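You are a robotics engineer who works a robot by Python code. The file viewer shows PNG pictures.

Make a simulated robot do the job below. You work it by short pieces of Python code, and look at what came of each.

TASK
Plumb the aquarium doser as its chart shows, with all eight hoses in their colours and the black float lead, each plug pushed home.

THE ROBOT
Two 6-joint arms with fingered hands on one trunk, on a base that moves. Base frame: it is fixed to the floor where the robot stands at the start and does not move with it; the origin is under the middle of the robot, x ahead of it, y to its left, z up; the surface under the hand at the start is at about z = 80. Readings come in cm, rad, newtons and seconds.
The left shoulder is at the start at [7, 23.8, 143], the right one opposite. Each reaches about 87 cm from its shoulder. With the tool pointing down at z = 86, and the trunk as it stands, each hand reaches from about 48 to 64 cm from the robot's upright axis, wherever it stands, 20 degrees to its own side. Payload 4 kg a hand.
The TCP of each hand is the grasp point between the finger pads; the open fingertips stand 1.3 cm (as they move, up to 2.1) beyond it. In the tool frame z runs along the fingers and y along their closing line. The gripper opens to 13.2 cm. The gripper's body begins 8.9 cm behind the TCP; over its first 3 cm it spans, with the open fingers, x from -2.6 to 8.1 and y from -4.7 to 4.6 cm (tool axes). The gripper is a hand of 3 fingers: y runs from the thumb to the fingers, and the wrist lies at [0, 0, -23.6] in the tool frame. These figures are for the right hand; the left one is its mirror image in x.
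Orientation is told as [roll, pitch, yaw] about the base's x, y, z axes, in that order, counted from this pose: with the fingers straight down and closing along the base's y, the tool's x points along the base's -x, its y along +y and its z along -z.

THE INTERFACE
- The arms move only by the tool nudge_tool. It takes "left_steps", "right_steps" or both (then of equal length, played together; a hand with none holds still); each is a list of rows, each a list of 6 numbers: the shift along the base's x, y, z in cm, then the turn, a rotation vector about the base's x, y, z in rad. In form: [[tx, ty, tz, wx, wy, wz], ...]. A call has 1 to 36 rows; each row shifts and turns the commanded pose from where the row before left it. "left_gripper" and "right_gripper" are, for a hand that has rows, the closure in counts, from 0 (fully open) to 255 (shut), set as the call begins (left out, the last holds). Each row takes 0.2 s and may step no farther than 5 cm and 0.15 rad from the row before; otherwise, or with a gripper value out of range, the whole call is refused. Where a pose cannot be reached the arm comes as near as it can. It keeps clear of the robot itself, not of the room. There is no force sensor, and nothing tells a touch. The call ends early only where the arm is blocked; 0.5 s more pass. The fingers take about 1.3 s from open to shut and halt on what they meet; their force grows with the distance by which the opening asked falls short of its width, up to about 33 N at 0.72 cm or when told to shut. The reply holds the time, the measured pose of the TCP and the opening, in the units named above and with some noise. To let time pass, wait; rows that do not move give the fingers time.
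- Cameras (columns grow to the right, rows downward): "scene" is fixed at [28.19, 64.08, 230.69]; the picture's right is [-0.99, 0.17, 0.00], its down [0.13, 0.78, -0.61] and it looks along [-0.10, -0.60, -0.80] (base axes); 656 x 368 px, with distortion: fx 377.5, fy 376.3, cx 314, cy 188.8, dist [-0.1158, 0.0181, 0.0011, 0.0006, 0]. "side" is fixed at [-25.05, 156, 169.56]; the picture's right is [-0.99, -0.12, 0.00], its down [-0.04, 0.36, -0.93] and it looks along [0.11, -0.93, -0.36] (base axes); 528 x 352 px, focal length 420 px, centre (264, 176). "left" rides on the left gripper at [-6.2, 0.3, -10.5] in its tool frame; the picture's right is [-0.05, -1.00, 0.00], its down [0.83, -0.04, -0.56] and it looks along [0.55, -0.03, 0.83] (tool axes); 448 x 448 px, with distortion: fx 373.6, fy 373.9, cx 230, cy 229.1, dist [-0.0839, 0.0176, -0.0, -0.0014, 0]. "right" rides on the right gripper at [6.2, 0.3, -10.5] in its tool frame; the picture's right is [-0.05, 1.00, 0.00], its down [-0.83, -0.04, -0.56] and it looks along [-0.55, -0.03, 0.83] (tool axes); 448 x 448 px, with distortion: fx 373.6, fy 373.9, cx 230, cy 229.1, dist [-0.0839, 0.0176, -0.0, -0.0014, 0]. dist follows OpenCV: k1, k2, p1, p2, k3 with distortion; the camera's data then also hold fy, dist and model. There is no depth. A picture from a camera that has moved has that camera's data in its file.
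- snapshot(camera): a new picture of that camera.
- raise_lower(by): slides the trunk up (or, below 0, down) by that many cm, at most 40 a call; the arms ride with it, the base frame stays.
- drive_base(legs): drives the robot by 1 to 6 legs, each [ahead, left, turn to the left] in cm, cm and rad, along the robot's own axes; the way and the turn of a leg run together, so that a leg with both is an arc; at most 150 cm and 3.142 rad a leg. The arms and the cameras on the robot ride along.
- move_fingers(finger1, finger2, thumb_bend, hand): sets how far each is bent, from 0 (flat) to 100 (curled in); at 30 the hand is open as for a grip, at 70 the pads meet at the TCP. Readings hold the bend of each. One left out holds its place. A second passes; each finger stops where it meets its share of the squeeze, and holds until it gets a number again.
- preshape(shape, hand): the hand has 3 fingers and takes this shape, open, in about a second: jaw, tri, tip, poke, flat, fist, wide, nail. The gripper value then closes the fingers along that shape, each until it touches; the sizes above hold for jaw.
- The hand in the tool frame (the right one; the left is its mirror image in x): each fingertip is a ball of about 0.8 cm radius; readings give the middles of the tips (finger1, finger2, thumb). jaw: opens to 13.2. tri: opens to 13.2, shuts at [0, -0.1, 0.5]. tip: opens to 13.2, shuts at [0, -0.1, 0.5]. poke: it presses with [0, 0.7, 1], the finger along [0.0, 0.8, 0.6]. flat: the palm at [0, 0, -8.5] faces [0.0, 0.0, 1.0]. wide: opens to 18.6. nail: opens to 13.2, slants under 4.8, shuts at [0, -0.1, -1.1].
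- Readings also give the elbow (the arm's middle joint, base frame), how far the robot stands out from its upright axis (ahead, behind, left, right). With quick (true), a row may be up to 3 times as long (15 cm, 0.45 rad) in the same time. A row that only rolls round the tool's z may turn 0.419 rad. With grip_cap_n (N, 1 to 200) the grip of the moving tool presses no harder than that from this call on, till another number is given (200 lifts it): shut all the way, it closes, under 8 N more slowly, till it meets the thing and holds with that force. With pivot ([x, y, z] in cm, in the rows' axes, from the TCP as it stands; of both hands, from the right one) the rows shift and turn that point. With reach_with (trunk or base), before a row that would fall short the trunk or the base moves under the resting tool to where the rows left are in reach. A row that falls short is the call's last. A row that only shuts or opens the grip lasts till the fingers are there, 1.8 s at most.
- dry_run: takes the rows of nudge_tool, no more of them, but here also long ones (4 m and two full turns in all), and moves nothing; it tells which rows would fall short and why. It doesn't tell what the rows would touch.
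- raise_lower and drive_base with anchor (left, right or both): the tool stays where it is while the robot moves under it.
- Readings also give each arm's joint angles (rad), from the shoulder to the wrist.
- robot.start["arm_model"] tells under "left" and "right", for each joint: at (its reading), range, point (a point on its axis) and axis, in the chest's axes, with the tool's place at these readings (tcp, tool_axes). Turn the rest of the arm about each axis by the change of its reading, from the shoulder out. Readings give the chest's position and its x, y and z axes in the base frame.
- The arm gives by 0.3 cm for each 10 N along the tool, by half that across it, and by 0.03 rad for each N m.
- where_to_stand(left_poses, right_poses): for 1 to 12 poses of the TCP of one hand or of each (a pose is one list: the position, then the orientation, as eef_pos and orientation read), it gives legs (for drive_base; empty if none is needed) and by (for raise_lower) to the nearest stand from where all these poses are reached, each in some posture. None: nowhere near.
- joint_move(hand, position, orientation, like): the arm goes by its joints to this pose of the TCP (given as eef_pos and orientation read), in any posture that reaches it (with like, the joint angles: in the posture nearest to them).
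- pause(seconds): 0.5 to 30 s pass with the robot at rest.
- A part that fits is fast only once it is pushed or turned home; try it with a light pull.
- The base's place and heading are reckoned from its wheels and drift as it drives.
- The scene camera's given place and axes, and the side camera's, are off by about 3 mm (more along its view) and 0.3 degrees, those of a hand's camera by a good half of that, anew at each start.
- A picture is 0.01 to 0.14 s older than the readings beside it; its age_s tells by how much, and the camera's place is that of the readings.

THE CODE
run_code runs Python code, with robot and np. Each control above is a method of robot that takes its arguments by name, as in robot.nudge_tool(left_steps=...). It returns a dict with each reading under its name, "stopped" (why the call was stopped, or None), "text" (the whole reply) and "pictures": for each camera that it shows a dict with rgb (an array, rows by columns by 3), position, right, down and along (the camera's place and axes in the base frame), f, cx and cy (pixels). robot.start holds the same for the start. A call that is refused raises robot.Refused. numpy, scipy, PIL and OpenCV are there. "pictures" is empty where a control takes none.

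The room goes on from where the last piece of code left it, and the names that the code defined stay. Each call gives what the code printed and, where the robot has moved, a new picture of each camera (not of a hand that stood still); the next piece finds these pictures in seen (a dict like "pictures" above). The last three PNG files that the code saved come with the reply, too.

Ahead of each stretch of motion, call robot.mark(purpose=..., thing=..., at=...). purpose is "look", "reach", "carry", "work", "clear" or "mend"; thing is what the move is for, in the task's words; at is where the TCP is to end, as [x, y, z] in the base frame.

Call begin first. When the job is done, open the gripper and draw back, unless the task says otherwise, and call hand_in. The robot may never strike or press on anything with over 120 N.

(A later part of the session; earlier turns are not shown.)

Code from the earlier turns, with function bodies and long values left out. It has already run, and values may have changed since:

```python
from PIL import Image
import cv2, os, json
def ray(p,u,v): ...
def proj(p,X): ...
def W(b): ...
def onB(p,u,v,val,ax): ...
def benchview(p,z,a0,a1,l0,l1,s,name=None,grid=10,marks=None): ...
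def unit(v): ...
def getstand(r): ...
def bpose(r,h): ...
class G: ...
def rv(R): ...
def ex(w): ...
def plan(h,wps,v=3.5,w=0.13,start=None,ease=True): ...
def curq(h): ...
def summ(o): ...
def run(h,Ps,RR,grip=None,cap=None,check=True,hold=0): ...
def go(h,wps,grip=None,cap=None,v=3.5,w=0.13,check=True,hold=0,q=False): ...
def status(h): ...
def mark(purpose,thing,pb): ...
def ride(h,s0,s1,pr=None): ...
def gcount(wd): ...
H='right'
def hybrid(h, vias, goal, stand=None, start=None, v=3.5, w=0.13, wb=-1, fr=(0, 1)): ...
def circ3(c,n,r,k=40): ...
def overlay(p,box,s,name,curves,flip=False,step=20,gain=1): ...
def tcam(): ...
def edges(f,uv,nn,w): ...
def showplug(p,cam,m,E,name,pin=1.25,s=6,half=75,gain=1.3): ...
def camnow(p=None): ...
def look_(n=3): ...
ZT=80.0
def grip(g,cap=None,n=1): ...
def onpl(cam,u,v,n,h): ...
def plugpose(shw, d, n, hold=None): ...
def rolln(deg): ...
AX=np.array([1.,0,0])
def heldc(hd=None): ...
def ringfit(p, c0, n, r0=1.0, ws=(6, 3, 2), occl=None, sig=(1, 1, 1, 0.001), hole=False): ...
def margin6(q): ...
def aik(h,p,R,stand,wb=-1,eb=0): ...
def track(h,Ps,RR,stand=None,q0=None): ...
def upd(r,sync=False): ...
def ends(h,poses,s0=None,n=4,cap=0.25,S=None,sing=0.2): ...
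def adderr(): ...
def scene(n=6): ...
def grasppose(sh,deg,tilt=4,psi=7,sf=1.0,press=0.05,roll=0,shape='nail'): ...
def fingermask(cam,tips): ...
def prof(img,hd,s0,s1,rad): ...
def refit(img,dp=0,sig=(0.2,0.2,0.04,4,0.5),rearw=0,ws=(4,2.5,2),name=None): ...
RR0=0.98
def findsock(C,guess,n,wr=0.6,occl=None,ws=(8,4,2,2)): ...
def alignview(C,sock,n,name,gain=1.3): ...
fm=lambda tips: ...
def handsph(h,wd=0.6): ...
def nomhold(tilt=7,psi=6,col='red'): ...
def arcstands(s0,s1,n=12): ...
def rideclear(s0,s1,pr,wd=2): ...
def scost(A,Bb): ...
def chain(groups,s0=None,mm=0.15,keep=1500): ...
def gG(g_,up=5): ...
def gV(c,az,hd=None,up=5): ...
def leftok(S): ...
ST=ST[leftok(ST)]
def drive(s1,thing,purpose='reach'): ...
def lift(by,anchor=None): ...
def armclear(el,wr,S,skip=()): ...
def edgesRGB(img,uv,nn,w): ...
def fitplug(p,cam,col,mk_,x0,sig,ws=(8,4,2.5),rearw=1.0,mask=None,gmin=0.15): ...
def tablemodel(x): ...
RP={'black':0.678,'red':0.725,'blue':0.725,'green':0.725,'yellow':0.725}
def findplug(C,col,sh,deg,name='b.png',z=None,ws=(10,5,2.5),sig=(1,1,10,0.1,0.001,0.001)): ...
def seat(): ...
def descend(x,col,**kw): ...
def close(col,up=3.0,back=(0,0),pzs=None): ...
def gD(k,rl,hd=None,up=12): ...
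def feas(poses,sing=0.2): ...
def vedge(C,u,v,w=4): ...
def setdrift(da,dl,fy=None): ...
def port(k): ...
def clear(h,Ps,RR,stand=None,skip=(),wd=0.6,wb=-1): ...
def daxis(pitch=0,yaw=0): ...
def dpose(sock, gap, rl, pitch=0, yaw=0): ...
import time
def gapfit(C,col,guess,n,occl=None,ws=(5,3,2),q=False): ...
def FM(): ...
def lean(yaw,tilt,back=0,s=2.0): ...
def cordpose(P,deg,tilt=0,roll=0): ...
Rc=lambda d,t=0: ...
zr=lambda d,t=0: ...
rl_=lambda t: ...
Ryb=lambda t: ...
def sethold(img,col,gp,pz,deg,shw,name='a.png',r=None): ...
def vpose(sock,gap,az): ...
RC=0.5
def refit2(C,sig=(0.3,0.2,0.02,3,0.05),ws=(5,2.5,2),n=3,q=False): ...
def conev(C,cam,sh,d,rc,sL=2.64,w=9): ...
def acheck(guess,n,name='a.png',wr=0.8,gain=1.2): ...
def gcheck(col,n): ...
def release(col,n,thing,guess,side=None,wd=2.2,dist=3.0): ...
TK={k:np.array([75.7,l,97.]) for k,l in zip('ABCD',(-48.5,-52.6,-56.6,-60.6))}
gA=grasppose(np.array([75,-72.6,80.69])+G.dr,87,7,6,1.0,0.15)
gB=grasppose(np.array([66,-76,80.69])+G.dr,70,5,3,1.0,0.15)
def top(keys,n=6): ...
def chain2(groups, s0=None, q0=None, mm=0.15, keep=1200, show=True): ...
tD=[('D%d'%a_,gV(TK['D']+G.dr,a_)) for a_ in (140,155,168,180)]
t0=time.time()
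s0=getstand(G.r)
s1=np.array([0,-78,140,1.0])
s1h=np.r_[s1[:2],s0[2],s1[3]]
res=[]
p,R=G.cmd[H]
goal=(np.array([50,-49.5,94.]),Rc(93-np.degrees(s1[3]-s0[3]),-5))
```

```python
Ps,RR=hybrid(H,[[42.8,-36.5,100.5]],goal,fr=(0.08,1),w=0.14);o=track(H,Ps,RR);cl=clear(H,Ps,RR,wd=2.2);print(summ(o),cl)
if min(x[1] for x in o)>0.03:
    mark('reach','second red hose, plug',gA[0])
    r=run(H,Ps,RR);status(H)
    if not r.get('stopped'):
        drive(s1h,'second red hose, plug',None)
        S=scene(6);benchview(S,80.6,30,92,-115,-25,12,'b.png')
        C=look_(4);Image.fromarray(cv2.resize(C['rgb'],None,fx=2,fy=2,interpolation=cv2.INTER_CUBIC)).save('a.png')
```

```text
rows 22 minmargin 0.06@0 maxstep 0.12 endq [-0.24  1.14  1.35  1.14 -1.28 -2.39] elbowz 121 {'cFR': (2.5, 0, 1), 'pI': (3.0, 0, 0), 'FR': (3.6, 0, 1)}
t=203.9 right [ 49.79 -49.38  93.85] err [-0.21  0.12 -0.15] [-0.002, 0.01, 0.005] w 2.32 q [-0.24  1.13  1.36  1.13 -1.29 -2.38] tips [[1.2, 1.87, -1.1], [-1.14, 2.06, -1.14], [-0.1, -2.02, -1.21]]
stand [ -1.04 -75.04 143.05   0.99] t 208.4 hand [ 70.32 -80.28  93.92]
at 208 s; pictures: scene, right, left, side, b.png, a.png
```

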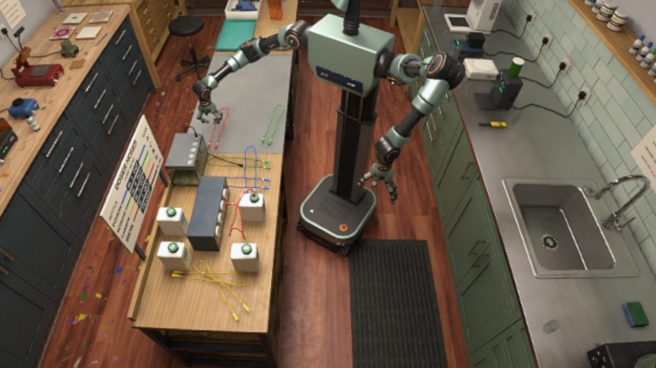

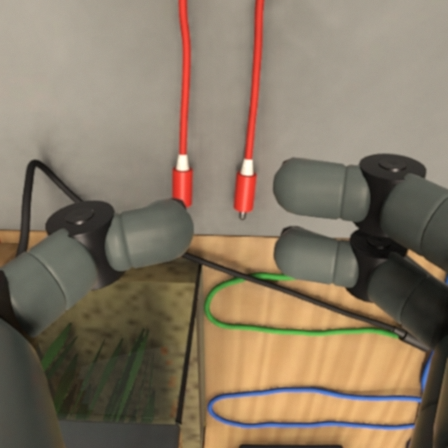

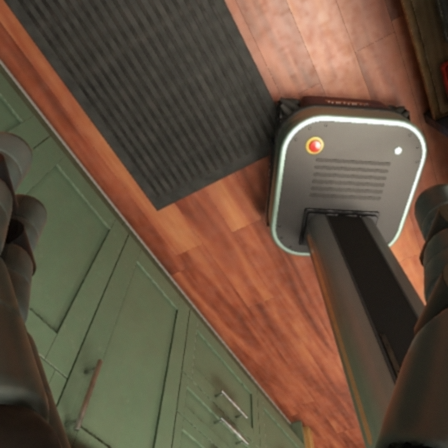

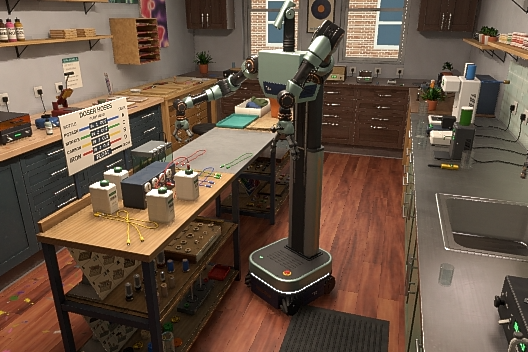

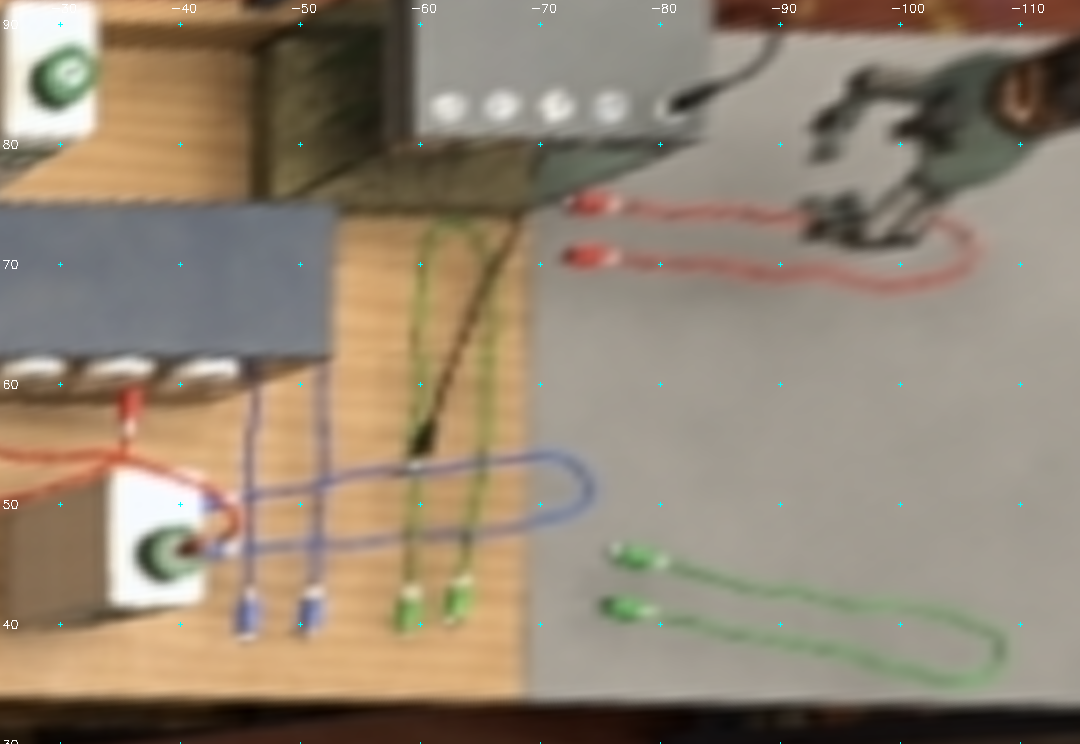

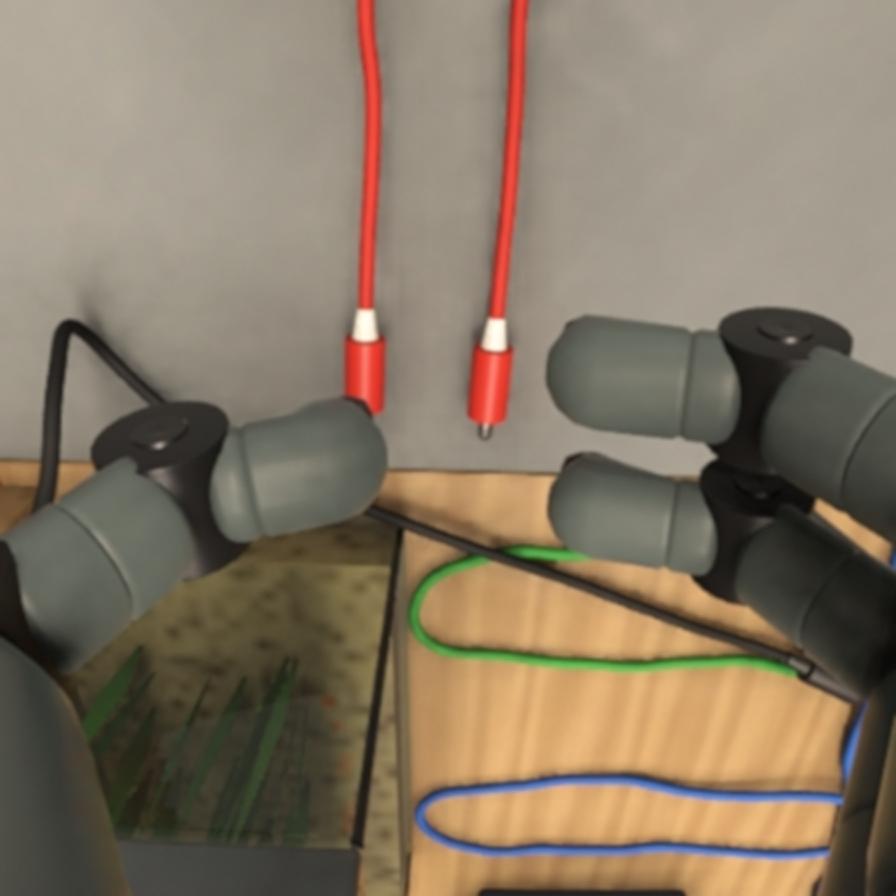

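```python
G.errs=[np.zeros(3)];G.off=np.zeros(3)
pA=onB(C,182,201,80.69,2);pB=onB(C,244,206,80.69,2);print(pA,pB)
xB=findplug(C,'red',pB,90,name='a.png');xA=findplug(C,'red',pA,88,name='b.png')
print('tank corner',onB(C,201,263,80,2),'seam',onB(C,250,235.5,80,2),onB(C,20,231,80,2),'doser right top edge',onB(C,242,445,93.9,2),onB(C,342,445,93.9,2),'lid',onB(C,180,424,97,2))
benchview(C,80.4,50,90,-90,-45,20,'c.png',grid=5)
```

```text
[ 74.02 -74.54  80.69] [ 69.6  -74.14  80.69]
plug [ 69.69 -74.04  85.48   0.68   2.64  80.69] rms 0.21 38
plug [ 74.   -74.93  85.77   0.68   2.64  80.69] rms 0.43 36
tank corner [ 72.96 -68.79  80.  ] seam [ 69.09 -71.32  80.  ] [ 87.14 -71.71  80.  ] doser right top edge [ 69.89 -66.89  93.9 ] [ 64.72 -66.8   93.9 ] lid [ 72.19 -73.4   97.  ]
at 208 s; pictures: a.png, b.png, c.png
```

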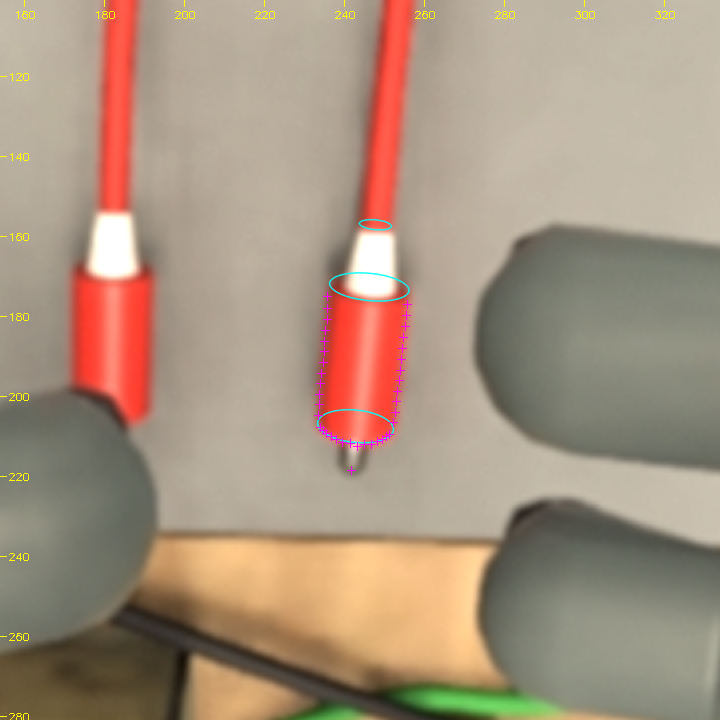

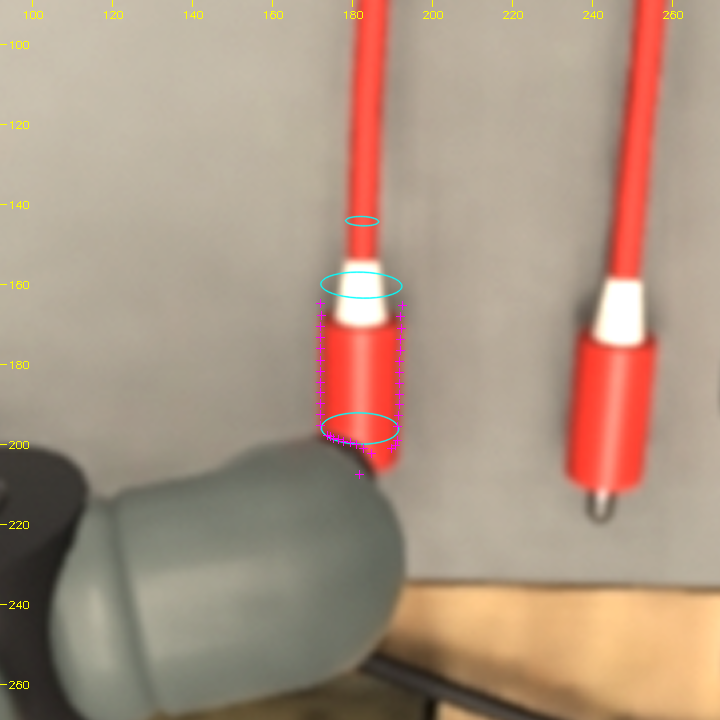

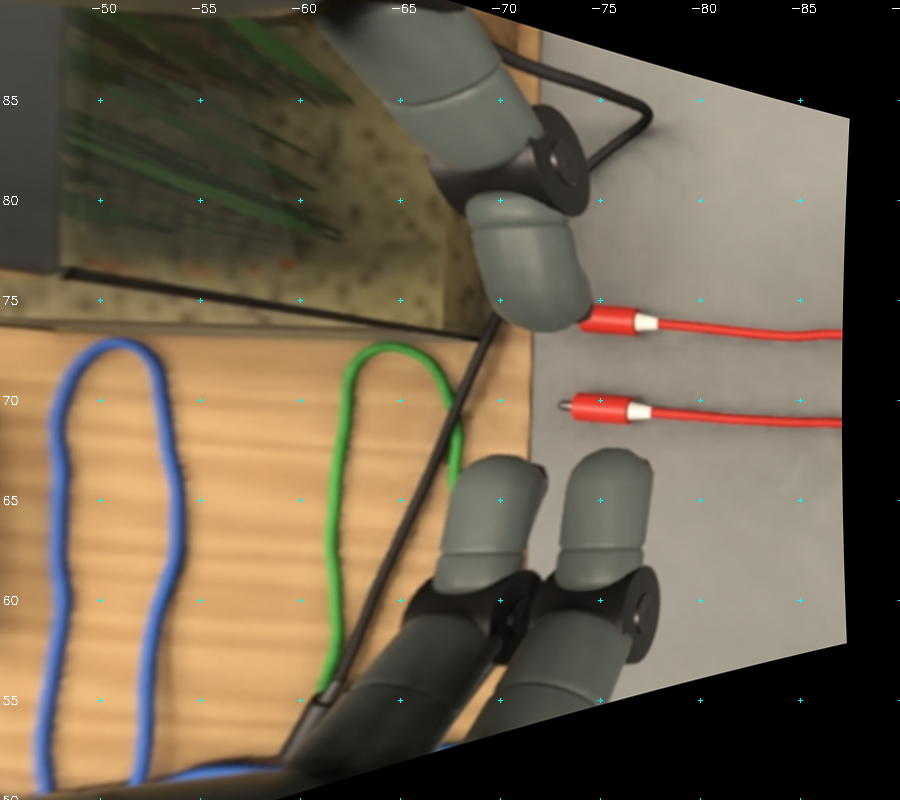

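```python
setdrift(-1.0,-1.8,-0.02)
cam=tcam()
for u,v,xx in ((390,165,2.15),(80,216,0.95)):
    r_=ray(cam,u,v);r_=r_[1] if isinstance(r_,tuple) else r_;X=cam['position']+r_*(xx-cam['position'][0])/r_[0];print(X,32*((X-cam['position'])@cam['along'])/373)
s0=getstand(G.r)
kw=dict(tilt=7,psi=5,sf=1.0,press=0.15,roll=3)
gA=grasppose([74.03,-74.35,80.69],86,**kw)
for dh in (0,-3,-6):
    s_=s0+[0,0,dh,0];print(dh,[(round(float(aik(H,p_,R_,s_,-1)[1]),2),np.round(aik(H,p_,R_,s_,-1)[0][[2,5]],2).tolist()) for p_,R_ in gG(gA)+gD('out4',-14)])
print(clear(H,[gA[0]],[gA[1]],wd=1.6))
```

```text
[ 2.15  4.09 -1.79] 0.8045001964338475
[ 0.95 -4.3  -1.67] 0.891778431526314
0 [(-1.0, [0.19, 3.13]), (0.06, [0.7, -2.87]), (0.4, [1.04, -0.73]), (0.45, [1.09, -0.71]), (0.46, [1.49, -0.67])]
-3 [(-0.12, [0.52, -2.96]), (0.23, [0.87, -2.77]), (0.48, [1.16, -0.71]), (0.45, [1.21, -0.7]), (0.37, [1.55, -0.67])]
-6 [(0.12, [0.76, -2.83]), (0.31, [1.0, -2.69]), (0.48, [1.27, -0.7]), (0.46, [1.31, -0.69]), (0.29, [1.61, -0.66])]
{'table': (-0.0, 0, 0), 'tank': (2.9, 0, 31), 'pF': (3.7, 0, 30)}
at 208 s; pictures: none, as the robot has not moved
```

```python
s_=s0+[0,0,-8,0];print([(round(float(aik(H,p_,R_,s_,-1)[1]),2)) for p_,R_ in gG(gA)+gD('out4',-14)])
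p,R=G.cmd[H];print(clear(H,[p+[0,0,-8]],[R],s_,wd=2.3))
lift(-8)
def pregrasp(sh,deg,col,kw,wd=2.2,vias=(),up=3.0,v=3.0,ws=(14,7,3)):
    g=grasppose([sh[0],sh[1],ZT+RP[col]],deg,**kw);pre=(g[0]+[0,0,up],g[1])
    Ps,RR=plan(H,list(vias)+[pre],v=v);o=track(H,Ps,RR);cl=clear(H,Ps,RR,wd=wd,skip=('table',));print(summ(o),cl)
    if min([9]+[c[0] for c in cl.values()])<0.6: raise Exception('clearance')
    run(H,Ps,RR,grip=gcount(wd));status(H);adderr()
    G.C=look_(4);return findplug(G.C,col,sh,deg,name='a.png',ws=ws)
x=pregrasp([74.03,-74.35],86,'red',kw,wd=1.65)
```

```text
[0.23, 0.36, 0.49, 0.46, 0.23]
{'pF': (3.9, 0, 30)}
t=210.0 right [ 70.34 -80.18  85.9 ] err [ 0.02  0.1  -0.02] [-0.0, 0.001, -0.0] w 2.32 q [-0.12  1.04  1.31  1.   -1.39 -2.41] tips [[1.2, 1.87, -1.1], [-1.14, 2.06, -1.14], [-0.1, -2.02, -1.21]]
[ -1.04 -75.05 135.02   0.99]
rows 4 minmargin 0.31@3 maxstep 0.14 endq [ 0.06  0.95  1.    1.16 -1.27 -2.69] elbowz 117 {'tank': (2.9, 3, 31), 'pF': (3.0, 3, 31)}
t=211.9 right [ 74.08 -75.92  82.83] err [0.21 0.43 0.05] [-0.002, -0.001, 0.003] w 1.55 q [ 0.2   0.88  0.9   1.03 -1.33 -2.72] tips [[1.22, 1.64, -1.09], [-1.27, 1.62, -1.1], [0.05, -1.71, -1.17]]
plug [ 73.98 -74.54  85.3    0.68   2.64  80.69] rms 0.28 38
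at 212 s; pictures: scene, right, left, side, a.png
```

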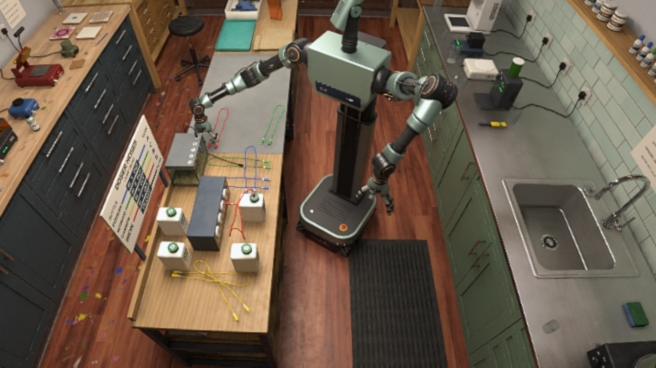

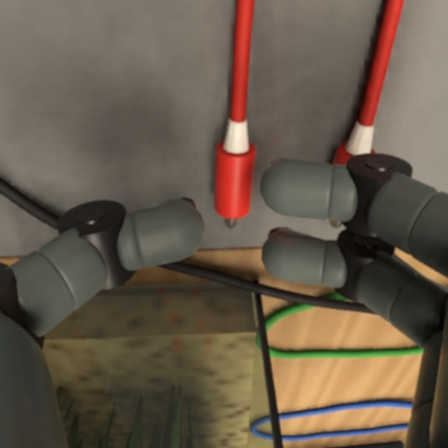

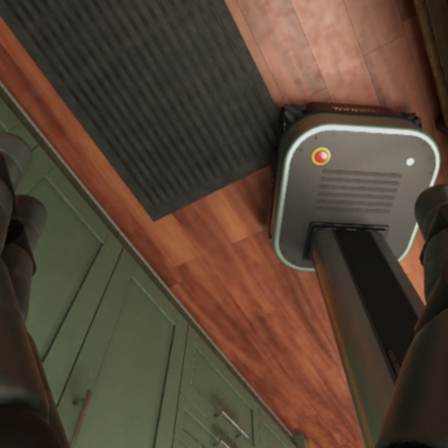

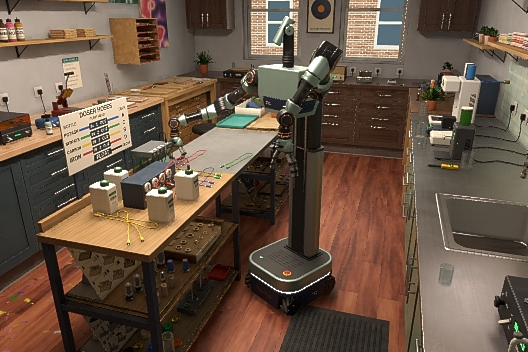

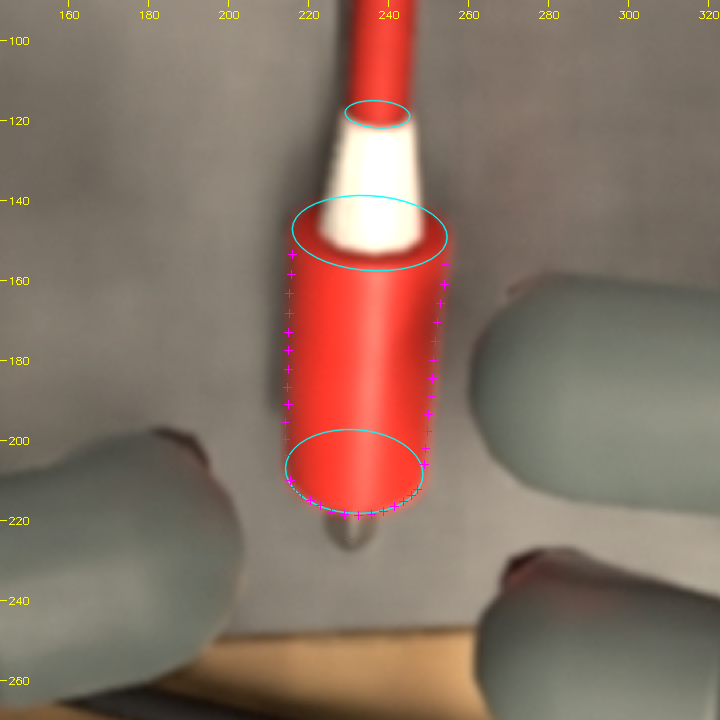

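```python
def pick(x,col,kw,tol=0.3,**k2):
    descend(x,col,**kw)
    z=bpose(G.r,H)[0][2];zt=G.gp[0][2]+G.off[2];print('z',z,'target',zt)
    if abs(z-zt)<tol and np.linalg.norm(G.xd[:2]-x[:2])<0.45: close(col,**k2);return True
    Image.fromarray(G.imd).save('a.png');return False
pick(x,'red',kw)
```

```text
t=213.1 right [ 73.81 -76.28  79.89] err [0.12 0.48 0.14] [0.001, -0.002, 0.005] w 1.59 q [ 0.26  0.82  0.76  0.98 -1.27 -2.8 ] tips [[1.22, 1.64, -1.09], [-1.27, 1.62, -1.1], [0.05, -1.71, -1.17]]
plug [ 73.91 -74.57  84.31   0.7    2.64  80.69] rms 0.38 38
z 79.89 target 79.77926287632903
t=213.8 right [ 73.8  -76.3   79.87] err [0.11 0.45 0.12] [0.001, -0.002, 0.004] w 1.1 q [ 0.26  0.82  0.76  0.97 -1.27 -2.79] tips [[1.27, 1.27, -1.02], [-1.22, 1.32, -1.03], [0.11, -1.5, -1.21]]
t=215.0 right [ 73.89 -76.51  82.7 ] err [ 0.2   0.25 -0.05] [-0.001, 0.0, -0.003] w 0.7 q [ 0.17  0.89  0.91  1.04 -1.32 -2.7 ] tips [[1.18, 1.1, -1.24], [-1.15, 1.11, -1.14], [-0.03, -1.05, -1.32]]
pick z 79.82463143816452
hold [ 0.21 -0.07  0.01 -0.36  0.07] rms 0.43 n 21 sh [-2.27 -0.17 -0.6 ] d [-0.99 -0.11  0.12]
tips s [3.62 1.31 2.2 ] above [0.27 0.46 0.38] yaw 6.3 tilt 6.8
at 215 s; pictures: scene, right, side, a.png
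```

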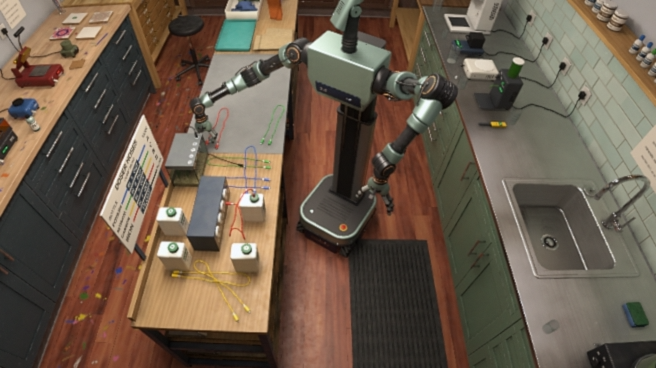

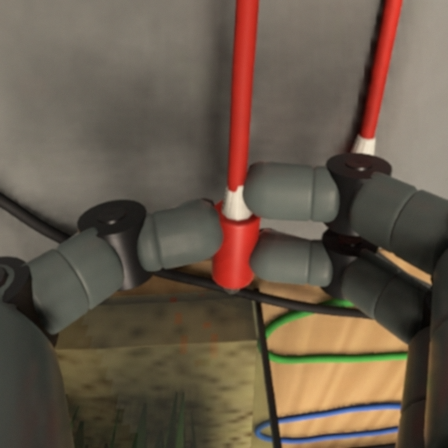

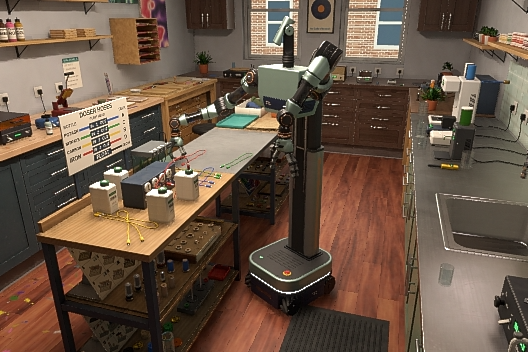

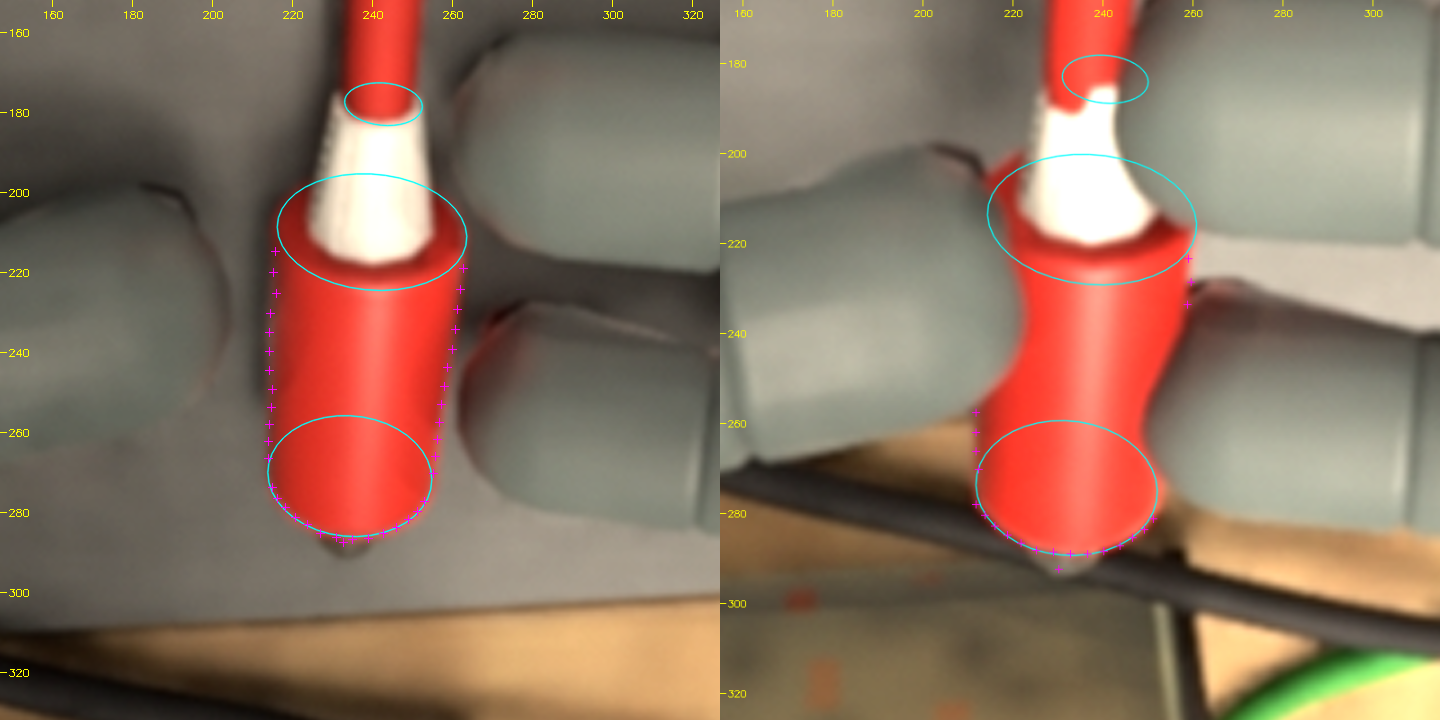

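```python
refit2(G.Ch)
sock=port('out4')+[-0.2,0.3,0.15];rl=-14
goal=dpose(sock,1.3,rl);p,R=G.cmd[H]
def Rmix(Ra,Rb,u): return ex(rv(Rb@Ra.T)*u)@Ra
wp=[(p+[-2,-0.5,5],Rmix(R,goal[1],0.08)),(np.array([60,-71,92.]),Rmix(R,goal[1],0.4)),(np.array([52,-55,92.]),Rmix(R,goal[1],0.75)),(goal[0]+[-0.8,-2.5,4.5],goal[1]),goal]
Ps,RR=plan(H,wp,v=3.5);o=track(H,Ps,RR);cl=clear(H,Ps,RR);print(summ(o),cl)
fin=dpose(sock,-1,rl);print(clear(H,[fin[0]],[fin[1]]))
if min(x_[1] for x_ in o)>0.05 and min(v[0] for v in cl.values())>1.2:
    mark('carry','red hose plug to doser OUT 4',fin[0])
    run(H,Ps,RR);status(H);adderr()
    C=look_(6);refit2(C)
    overlay(C,np.array([110,170,370,400]),3.5,'a.png',heldc()+[proj(C,circ3(W(sock),W(-AX),RR0))],gain=1.3)
    S=scene(6);benchview(S,80.6,30,92,-115,-25,10,'b.png')
```

```text
refit2 [-0.07 -0.    0.    0.33] dpitch 3.1 res 0.06 sh [-2.21 -0.16 -0.7 ]
tips s [3.53 1.22 2.12] above [0.37 0.44 0.41] yaw 5.8 tilt 3.8
rows 18 minmargin -1.00@3 maxstep 0.35 endq [ 0.32  0.07  1.41  0.18 -1.42 -0.67] elbowz 105 {'FR': (0.6, 16, 8), 'doser': (2.9, 17, 31), 'pF': (3.8, 0, 31), 'tank': (3.9, 0, 31), 'heads': (2.29, 17, 9)}
{'doser': (0.7, 0, 21), 'FR': (3.2, 0, 8), 'heads': (-0.01, 0, 9)}
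at 215 s; pictures: none, as the robot has not moved
```

```python
goal=dpose(sock,1.0,rl,1.5,0.5)
for z1,z2 in ((86,87),(87,89),(85,88)):
    wp=[(p+[-3,0,2],Rmix(R,goal[1],0.1)),(np.array([62,-70,z1]),Rmix(R,goal[1],0.45)),(np.array([54,-55,z2]),Rmix(R,goal[1],0.85)),(goal[0]+[0,-4,2.2],goal[1]),goal]
    Ps,RR=plan(H,wp,v=3.5);o=track(H,Ps,RR);cl=clear(H,Ps,RR);print(summ(o),cl,[round(x_[1],2) for x_ in o])
fin=dpose(sock,-1,rl,1.5,0.5);print(clear(H,[fin[0]],[fin[1]]))
```

```text
rows 17 minmargin 0.47@16 maxstep 0.27 endq [ 0.32  0.07  1.41  0.16 -1.4  -0.68] elbowz 104 {'FR': (1.0, 16, 8), 'doser': (2.6, 13, 1), 'tank': (3.5, 0, 31), 'pF': (3.6, 0, 31), 'heads': (1.89, 15, 5)} [np.float64(0.48), np.float64(0.68), np.float64(0.73), np.float64(0.66), np.float64(0.64), np.float64(0.66), np.float64(0.71), np.float64(0.68), np.float64(0.64), np.float64(0.62), np.float64(0.6), np.float64(0.54), np.float64(0.5), np.float64(0.49), np.float64(0.51), np.float64(0.49), np.float64(0.47)]
rows 17 minmargin 0.47@12 maxstep 0.27 endq [ 0.32  0.07  1.41  0.16 -1.4  -0.68] elbowz 104 {'FR': (1.0, 16, 8), 'doser': (2.6, 13, 1), 'tank': (3.5, 0, 31), 'pF': (3.6, 0, 31), 'heads': (1.9, 15, 5)} [np.float64(0.48), np.float64(0.69), np.float64(0.71), np.float64(0.62), np.float64(0.59), np.float64(0.61), np.float64(0.66), np.float64(0.64), np.float64(0.6), np.float64(0.58), np.float64(0.57), np.float64(0.5), np.float64(0.47), np.float64(0.47), np.float64(0.51), np.float64(0.49), np.float64(0.47)]
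rows 17 minmargin 0.47@16 maxstep 0.27 endq [ 0.32  0.07  1.41  0.16 -1.4  -0.68] elbowz 104 {'FR': (1.0, 16, 8), 'doser': (2.6, 13, 1), 'tank': (3.5, 0, 31), 'pF': (3.6, 0, 31), 'heads': (1.9, 15, 5)} [np.float64(0.48), np.float64(0.68), np.float64(0.75), np.float64(0.7), np.float64(0.69), np.float64(0.7), np.float64(0.73), np.float64(0.69), np.float64(0.64), np.float64(0.61), np.float64(0.59), np.float64(0.52), np.float64(0.48), np.float64(0.48), np.float64(0.51), np.float64(0.49), np.float64(0.47)]
{'doser': (0.7, 0, 1), 'FR': (3.0, 0, 8), 'heads': (0.15, 0, 9)}
at 215 s; pictures: none, as the robot has not moved
```

```python
wp=[(p+[-3,0,2],Rmix(R,goal[1],0.1)),(np.array([62,-70,87]),Rmix(R,goal[1],0.45)),(np.array([54,-55,89]),Rmix(R,goal[1],0.85)),(goal[0]+[0,-3.5,2.6],goal[1]),(goal[0]+[0,-0.6,0.7],goal[1])]
Ps,RR=plan(H,wp,v=3.5);o=track(H,Ps,RR);cl=clear(H,Ps,RR);print(summ(o),cl)
mark('carry','red hose plug to doser OUT 4',fin[0])
run(H,Ps,RR);status(H);adderr()
C=look_(6);refit2(C)
overlay(C,np.array([110,170,370,400]),3.5,'a.png',heldc()+[proj(C,circ3(W(sock),W(-AX),RR0))],gain=1.3)
S=scene(6);benchview(S,80.6,30,92,-115,-25,10,'b.png')
```

```text
rows 16 minmargin 0.46@12 maxstep 0.27 endq [ 0.3   0.08  1.45  0.17 -1.43 -0.68] elbowz 104 {'FR': (1.1, 15, 8), 'doser': (2.6, 12, 1), 'tank': (3.5, 0, 31), 'pF': (3.6, 0, 31), 'heads': (1.89, 14, 5)}
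t=218.6 right [ 53.1  -38.22  84.9 ] err [ 0.38  0.3  -0.15] [-0.0, -0.001, 0.003] w 0.53 q [ 0.39  0.07  1.29  0.16 -1.38 -0.69] tips [[1.2, 1.01, -1.16], [-1.15, 1.11, -1.14], [-0.03, -1.05, -1.32]]
refit2 [-0.06 -0.02  0.01  1.07] dpitch -0.5 res -0.03 sh [-2.16 -0.18 -0.69]
tips s [3.47 1.14 2.09] above [0.26 0.44 0.4 ] yaw 4.8 tilt 4.3
at 219 s; pictures: scene, right, side, a.png, b.png
```

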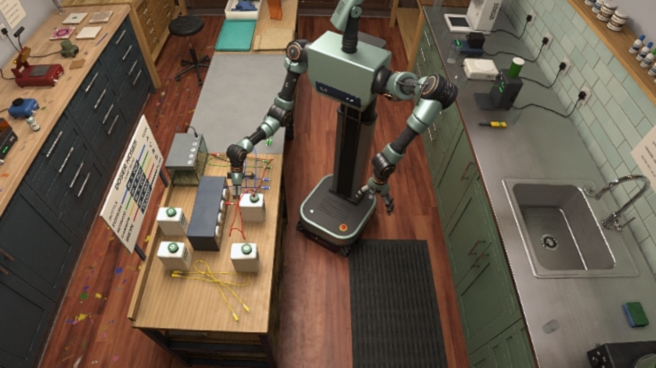

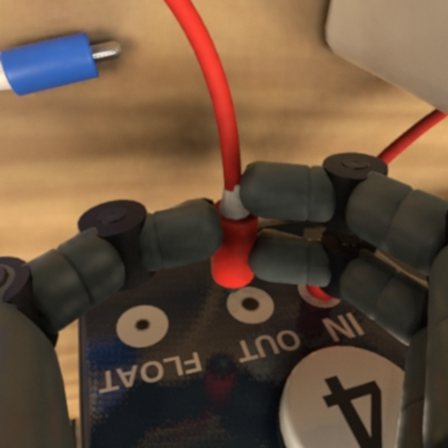

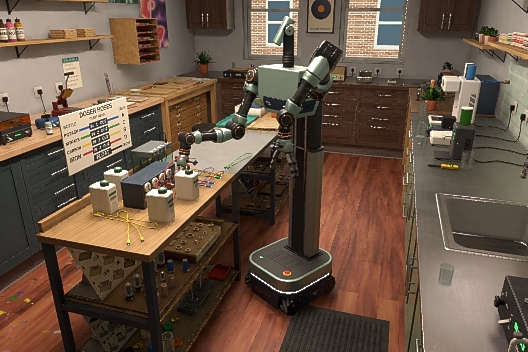

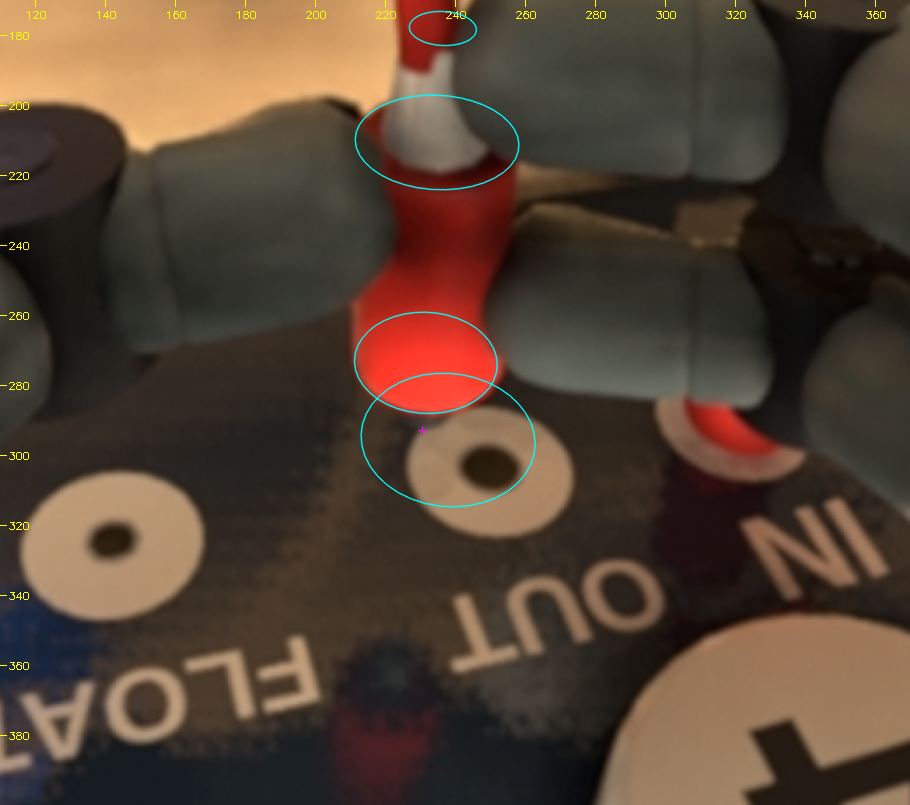

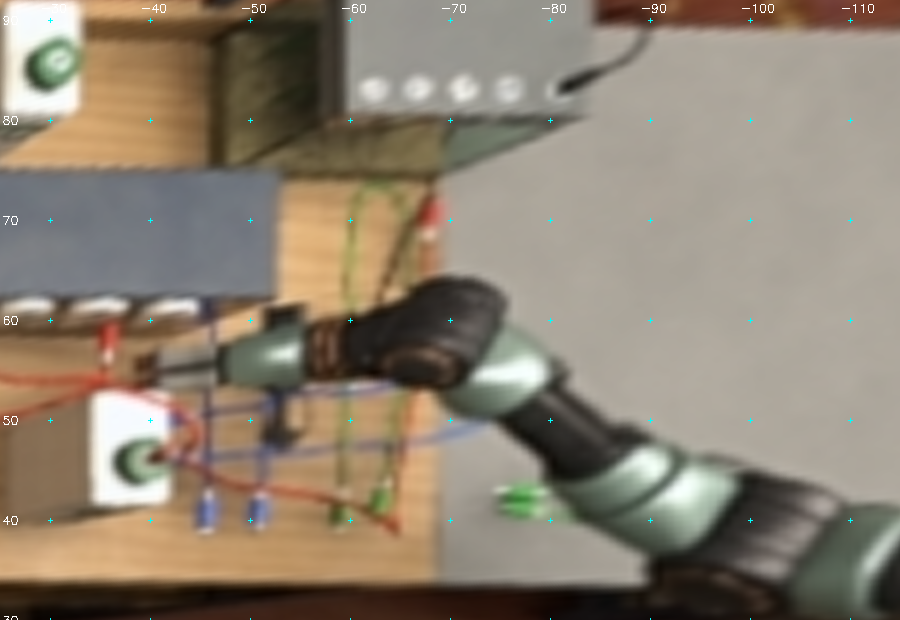

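```python
g=onB(C,250,304.5,57.6,0);s,E=findsock(C,g,-AX,wr=1,occl=lambda uv:uv[:,1]>293)
g2=onB(C,142,325,57.6,0);x2,E2,e2=ringfit(C,g2,-AX,RR0,sig=[0.001,1,1,0.2]);print(x2,e2)
g3=onB(C,320,292,57.6,0);x3,E3,e3=ringfit(C,g3,-AX,RR0,sig=[0.001,1,1,0.001],occl=lambda uv:uv[:,1]>293);print(x3,e3)
print(g-g2,g3-g)
alignview(C,s,-AX,'a.png')
```

```text
ring [ 57.6  -37.43  85.36   0.97] by radius [ 57.73 -37.38  85.26] res 0.13 n 34
[ 57.6  -41.75  85.26   0.98] 0.17516715252231344
[ 57.6  -34.27  85.42   0.98] 0.13026269875046823
[0.   4.31 0.12] [0.   3.12 0.16]
gap 1.73 miss [ 0.   -1.11  0.67]
at 219 s; pictures: a.png
```

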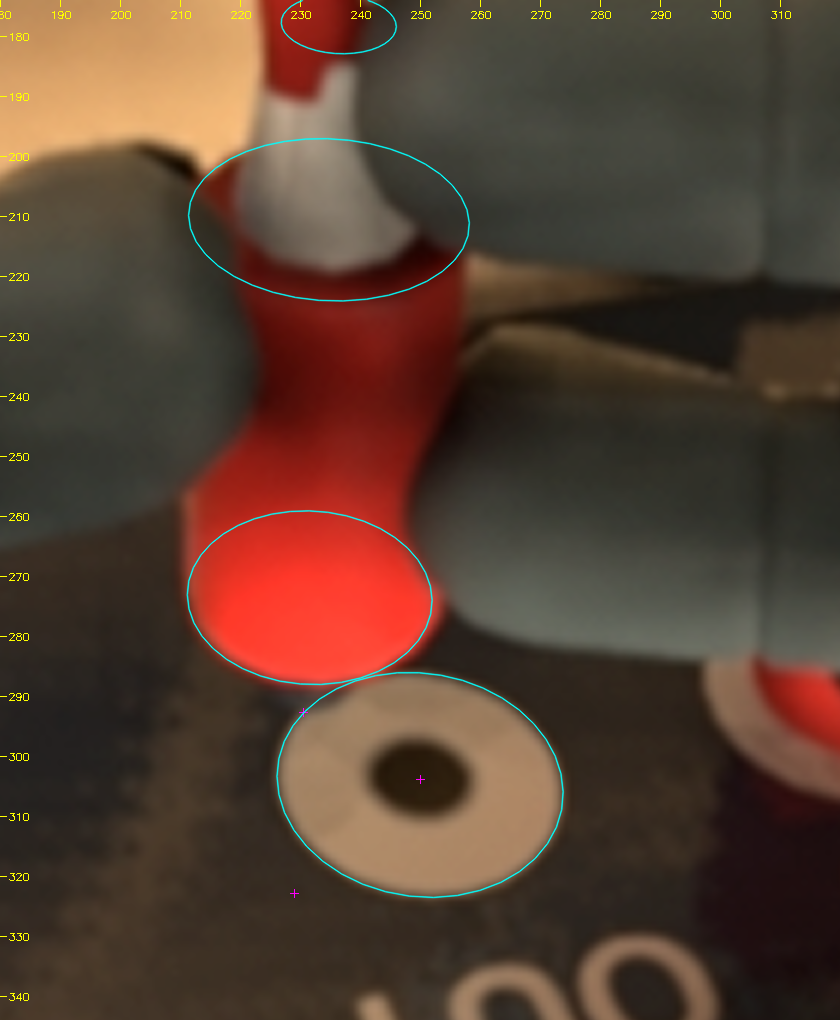

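```python
sock=np.array([57.7,-37.39,85.28]);setdrift(-0.3,-0.95)
mark('work','red hose plug into doser OUT 4',dpose(sock,-1,rl,1,0)[0])
go(H,[dpose(sock,0.9,rl,1,0),dpose(sock,0.4,rl,1,0)],v=0.8,w=0.04)
C,s=acheck(sock,-AX,gain=1.4)
```

```text
t=220.4 right [ 54.33 -36.98  84.35] err [ 0.31  0.33 -0.1 ] [0.003, 0.005, -0.0] w 0.5 q [ 0.45  0.07  1.18  0.16 -1.33 -0.67] tips [[1.2, 1.01, -1.16], [-1.15, 1.11, -1.14], [-0.03, -1.05, -1.32]]
refit2 [-0.01  0.    0.01 -0.77] dpitch -0.1 res -0.00 sh [-2.15 -0.18 -0.7 ]
tips s [3.47 1.15 2.06] above [0.25 0.43 0.4 ] yaw 5.6 tilt 4.3
ring [ 57.7  -37.45  85.49   0.96] by radius [ 57.88 -37.4   85.35] res 0.13 n 35
gap 0.56 miss [ 0.   -0.   -0.09]
at 220 s; pictures: scene, right, side, a.png
```

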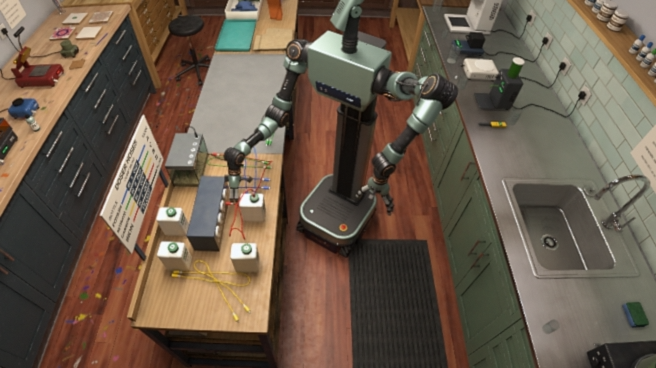

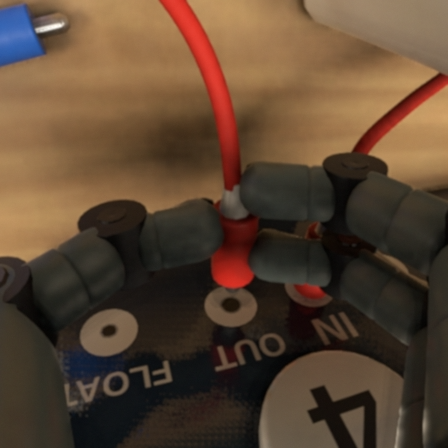

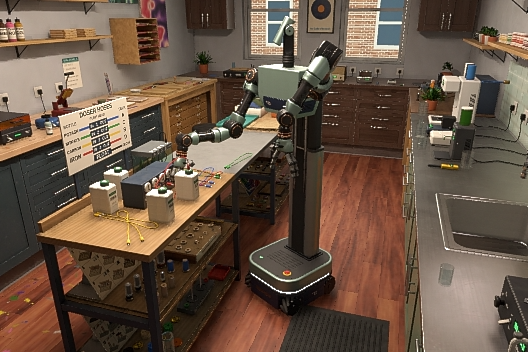

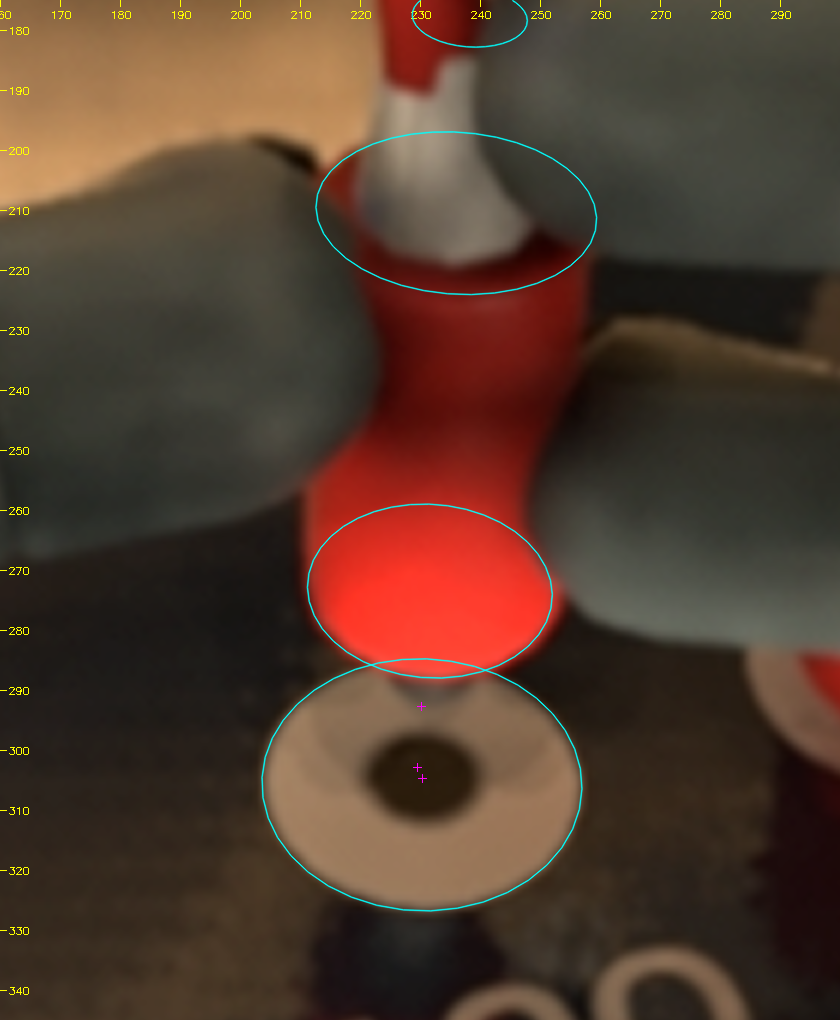

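```python
def refit(img,dp=0,sig=(0.2,0.2,0.04,4,0.5),rearw=0,ws=(4,2.5,2),name=None):
    hd=G.hold;n=hd['n'];d0=hd['d'];e2=np.cross(n,d0);cam=tcam();cam['rgb']=img['rgb']
    def mk_(x):
        a,b=np.radians([x[3],x[4]+dp]);d=(d0*np.cos(a)+e2*np.sin(a))*np.cos(b)+n*np.sin(b)
        return hd['sh']+d0*x[0]+e2*x[1]+n*(x[2]+1.5*np.sin(b)),d,hd['r']+x[5],hd['L']
    x,E,e=fitplug(cam,cam,hd['col'],mk_,np.zeros(6),tuple(sig[:2])+(0.003,)+tuple(sig[3:])+(0.03,),ws=ws,rearw=rearw,mask=fingermask(cam,G.r['right_fingertips']),gmin=0.1)
    m=mk_(x);print('refit',x,'rms %.2f n %d'%(e,len(E)),'sh',m[0],'d',np.round(m[1],3));G.rfit=m[2]
    # an apparent radius above the true one also shifts the shoulder's edge; take that out
    G.hold=dict(hd,sh=m[0]+m[1]*x[5]*0.3,d=m[1],n=unit(n-m[1]*(n@m[1])))
    if name: Image.fromarray(showplug(cam,cam,m,E,None,pin=hd['pin'],half=80,s=5,gain=1.5)).save(name)
    return x
m=tablemodel(G.xd);CB0=conev(G.Cd,G.Cd,m[0],m[1],RC);print(CB0)
refit2(C);print(G.rfit)
s,E=findsock(C,s,-AX,wr=0.8,occl=lambda uv:uv[:,1]>292)
sock=s.copy()
pp=[dpose(sock,g_,rl,0.5,0) for g_ in (0.3,0.0,-0.3,-0.55)]
run(H,np.array([a for a,b in pp]),np.array([b for a,b in pp]));status(H)
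C,s=acheck(sock,-AX,gain=1.4)
```

```text
-1.729391370145702
refit2 [-0.02  0.03  0.    1.99] dpitch -2.1 res -0.04 sh [-2.14 -0.15 -0.64]
tips s [3.45 1.12 2.11] above [0.18 0.45 0.37] yaw 3.7 tilt 6.6
0.7429847369412352
ring [ 57.85 -37.41  85.38   0.98] by radius [ 57.89 -37.4   85.34] res 0.14 n 34
t=222.0 right [ 55.21 -37.    84.38] err [ 0.03  0.32 -0.14] [0.003, 0.003, 0.004] w 0.53 q [ 0.46  0.07  1.18  0.13 -1.31 -0.65] tips [[1.2, 1.01, -1.16], [-1.15, 1.11, -1.14], [-0.03, -1.05, -1.32]]
refit2 [-0.02 -0.    0.   -0.11] dpitch -0.1 res -0.00 sh [-2.13 -0.15 -0.64]
tips s [3.43 1.11 2.1 ] above [0.18 0.45 0.37] yaw 3.8 tilt 6.7
ring [ 57.88 -37.48  85.45   0.96] by radius [ 58.07 -37.43  85.29] res 0.18 n 29
gap -0.38 miss [0.   0.03 0.01]
at 222 s; pictures: scene, right, side, a.png
```

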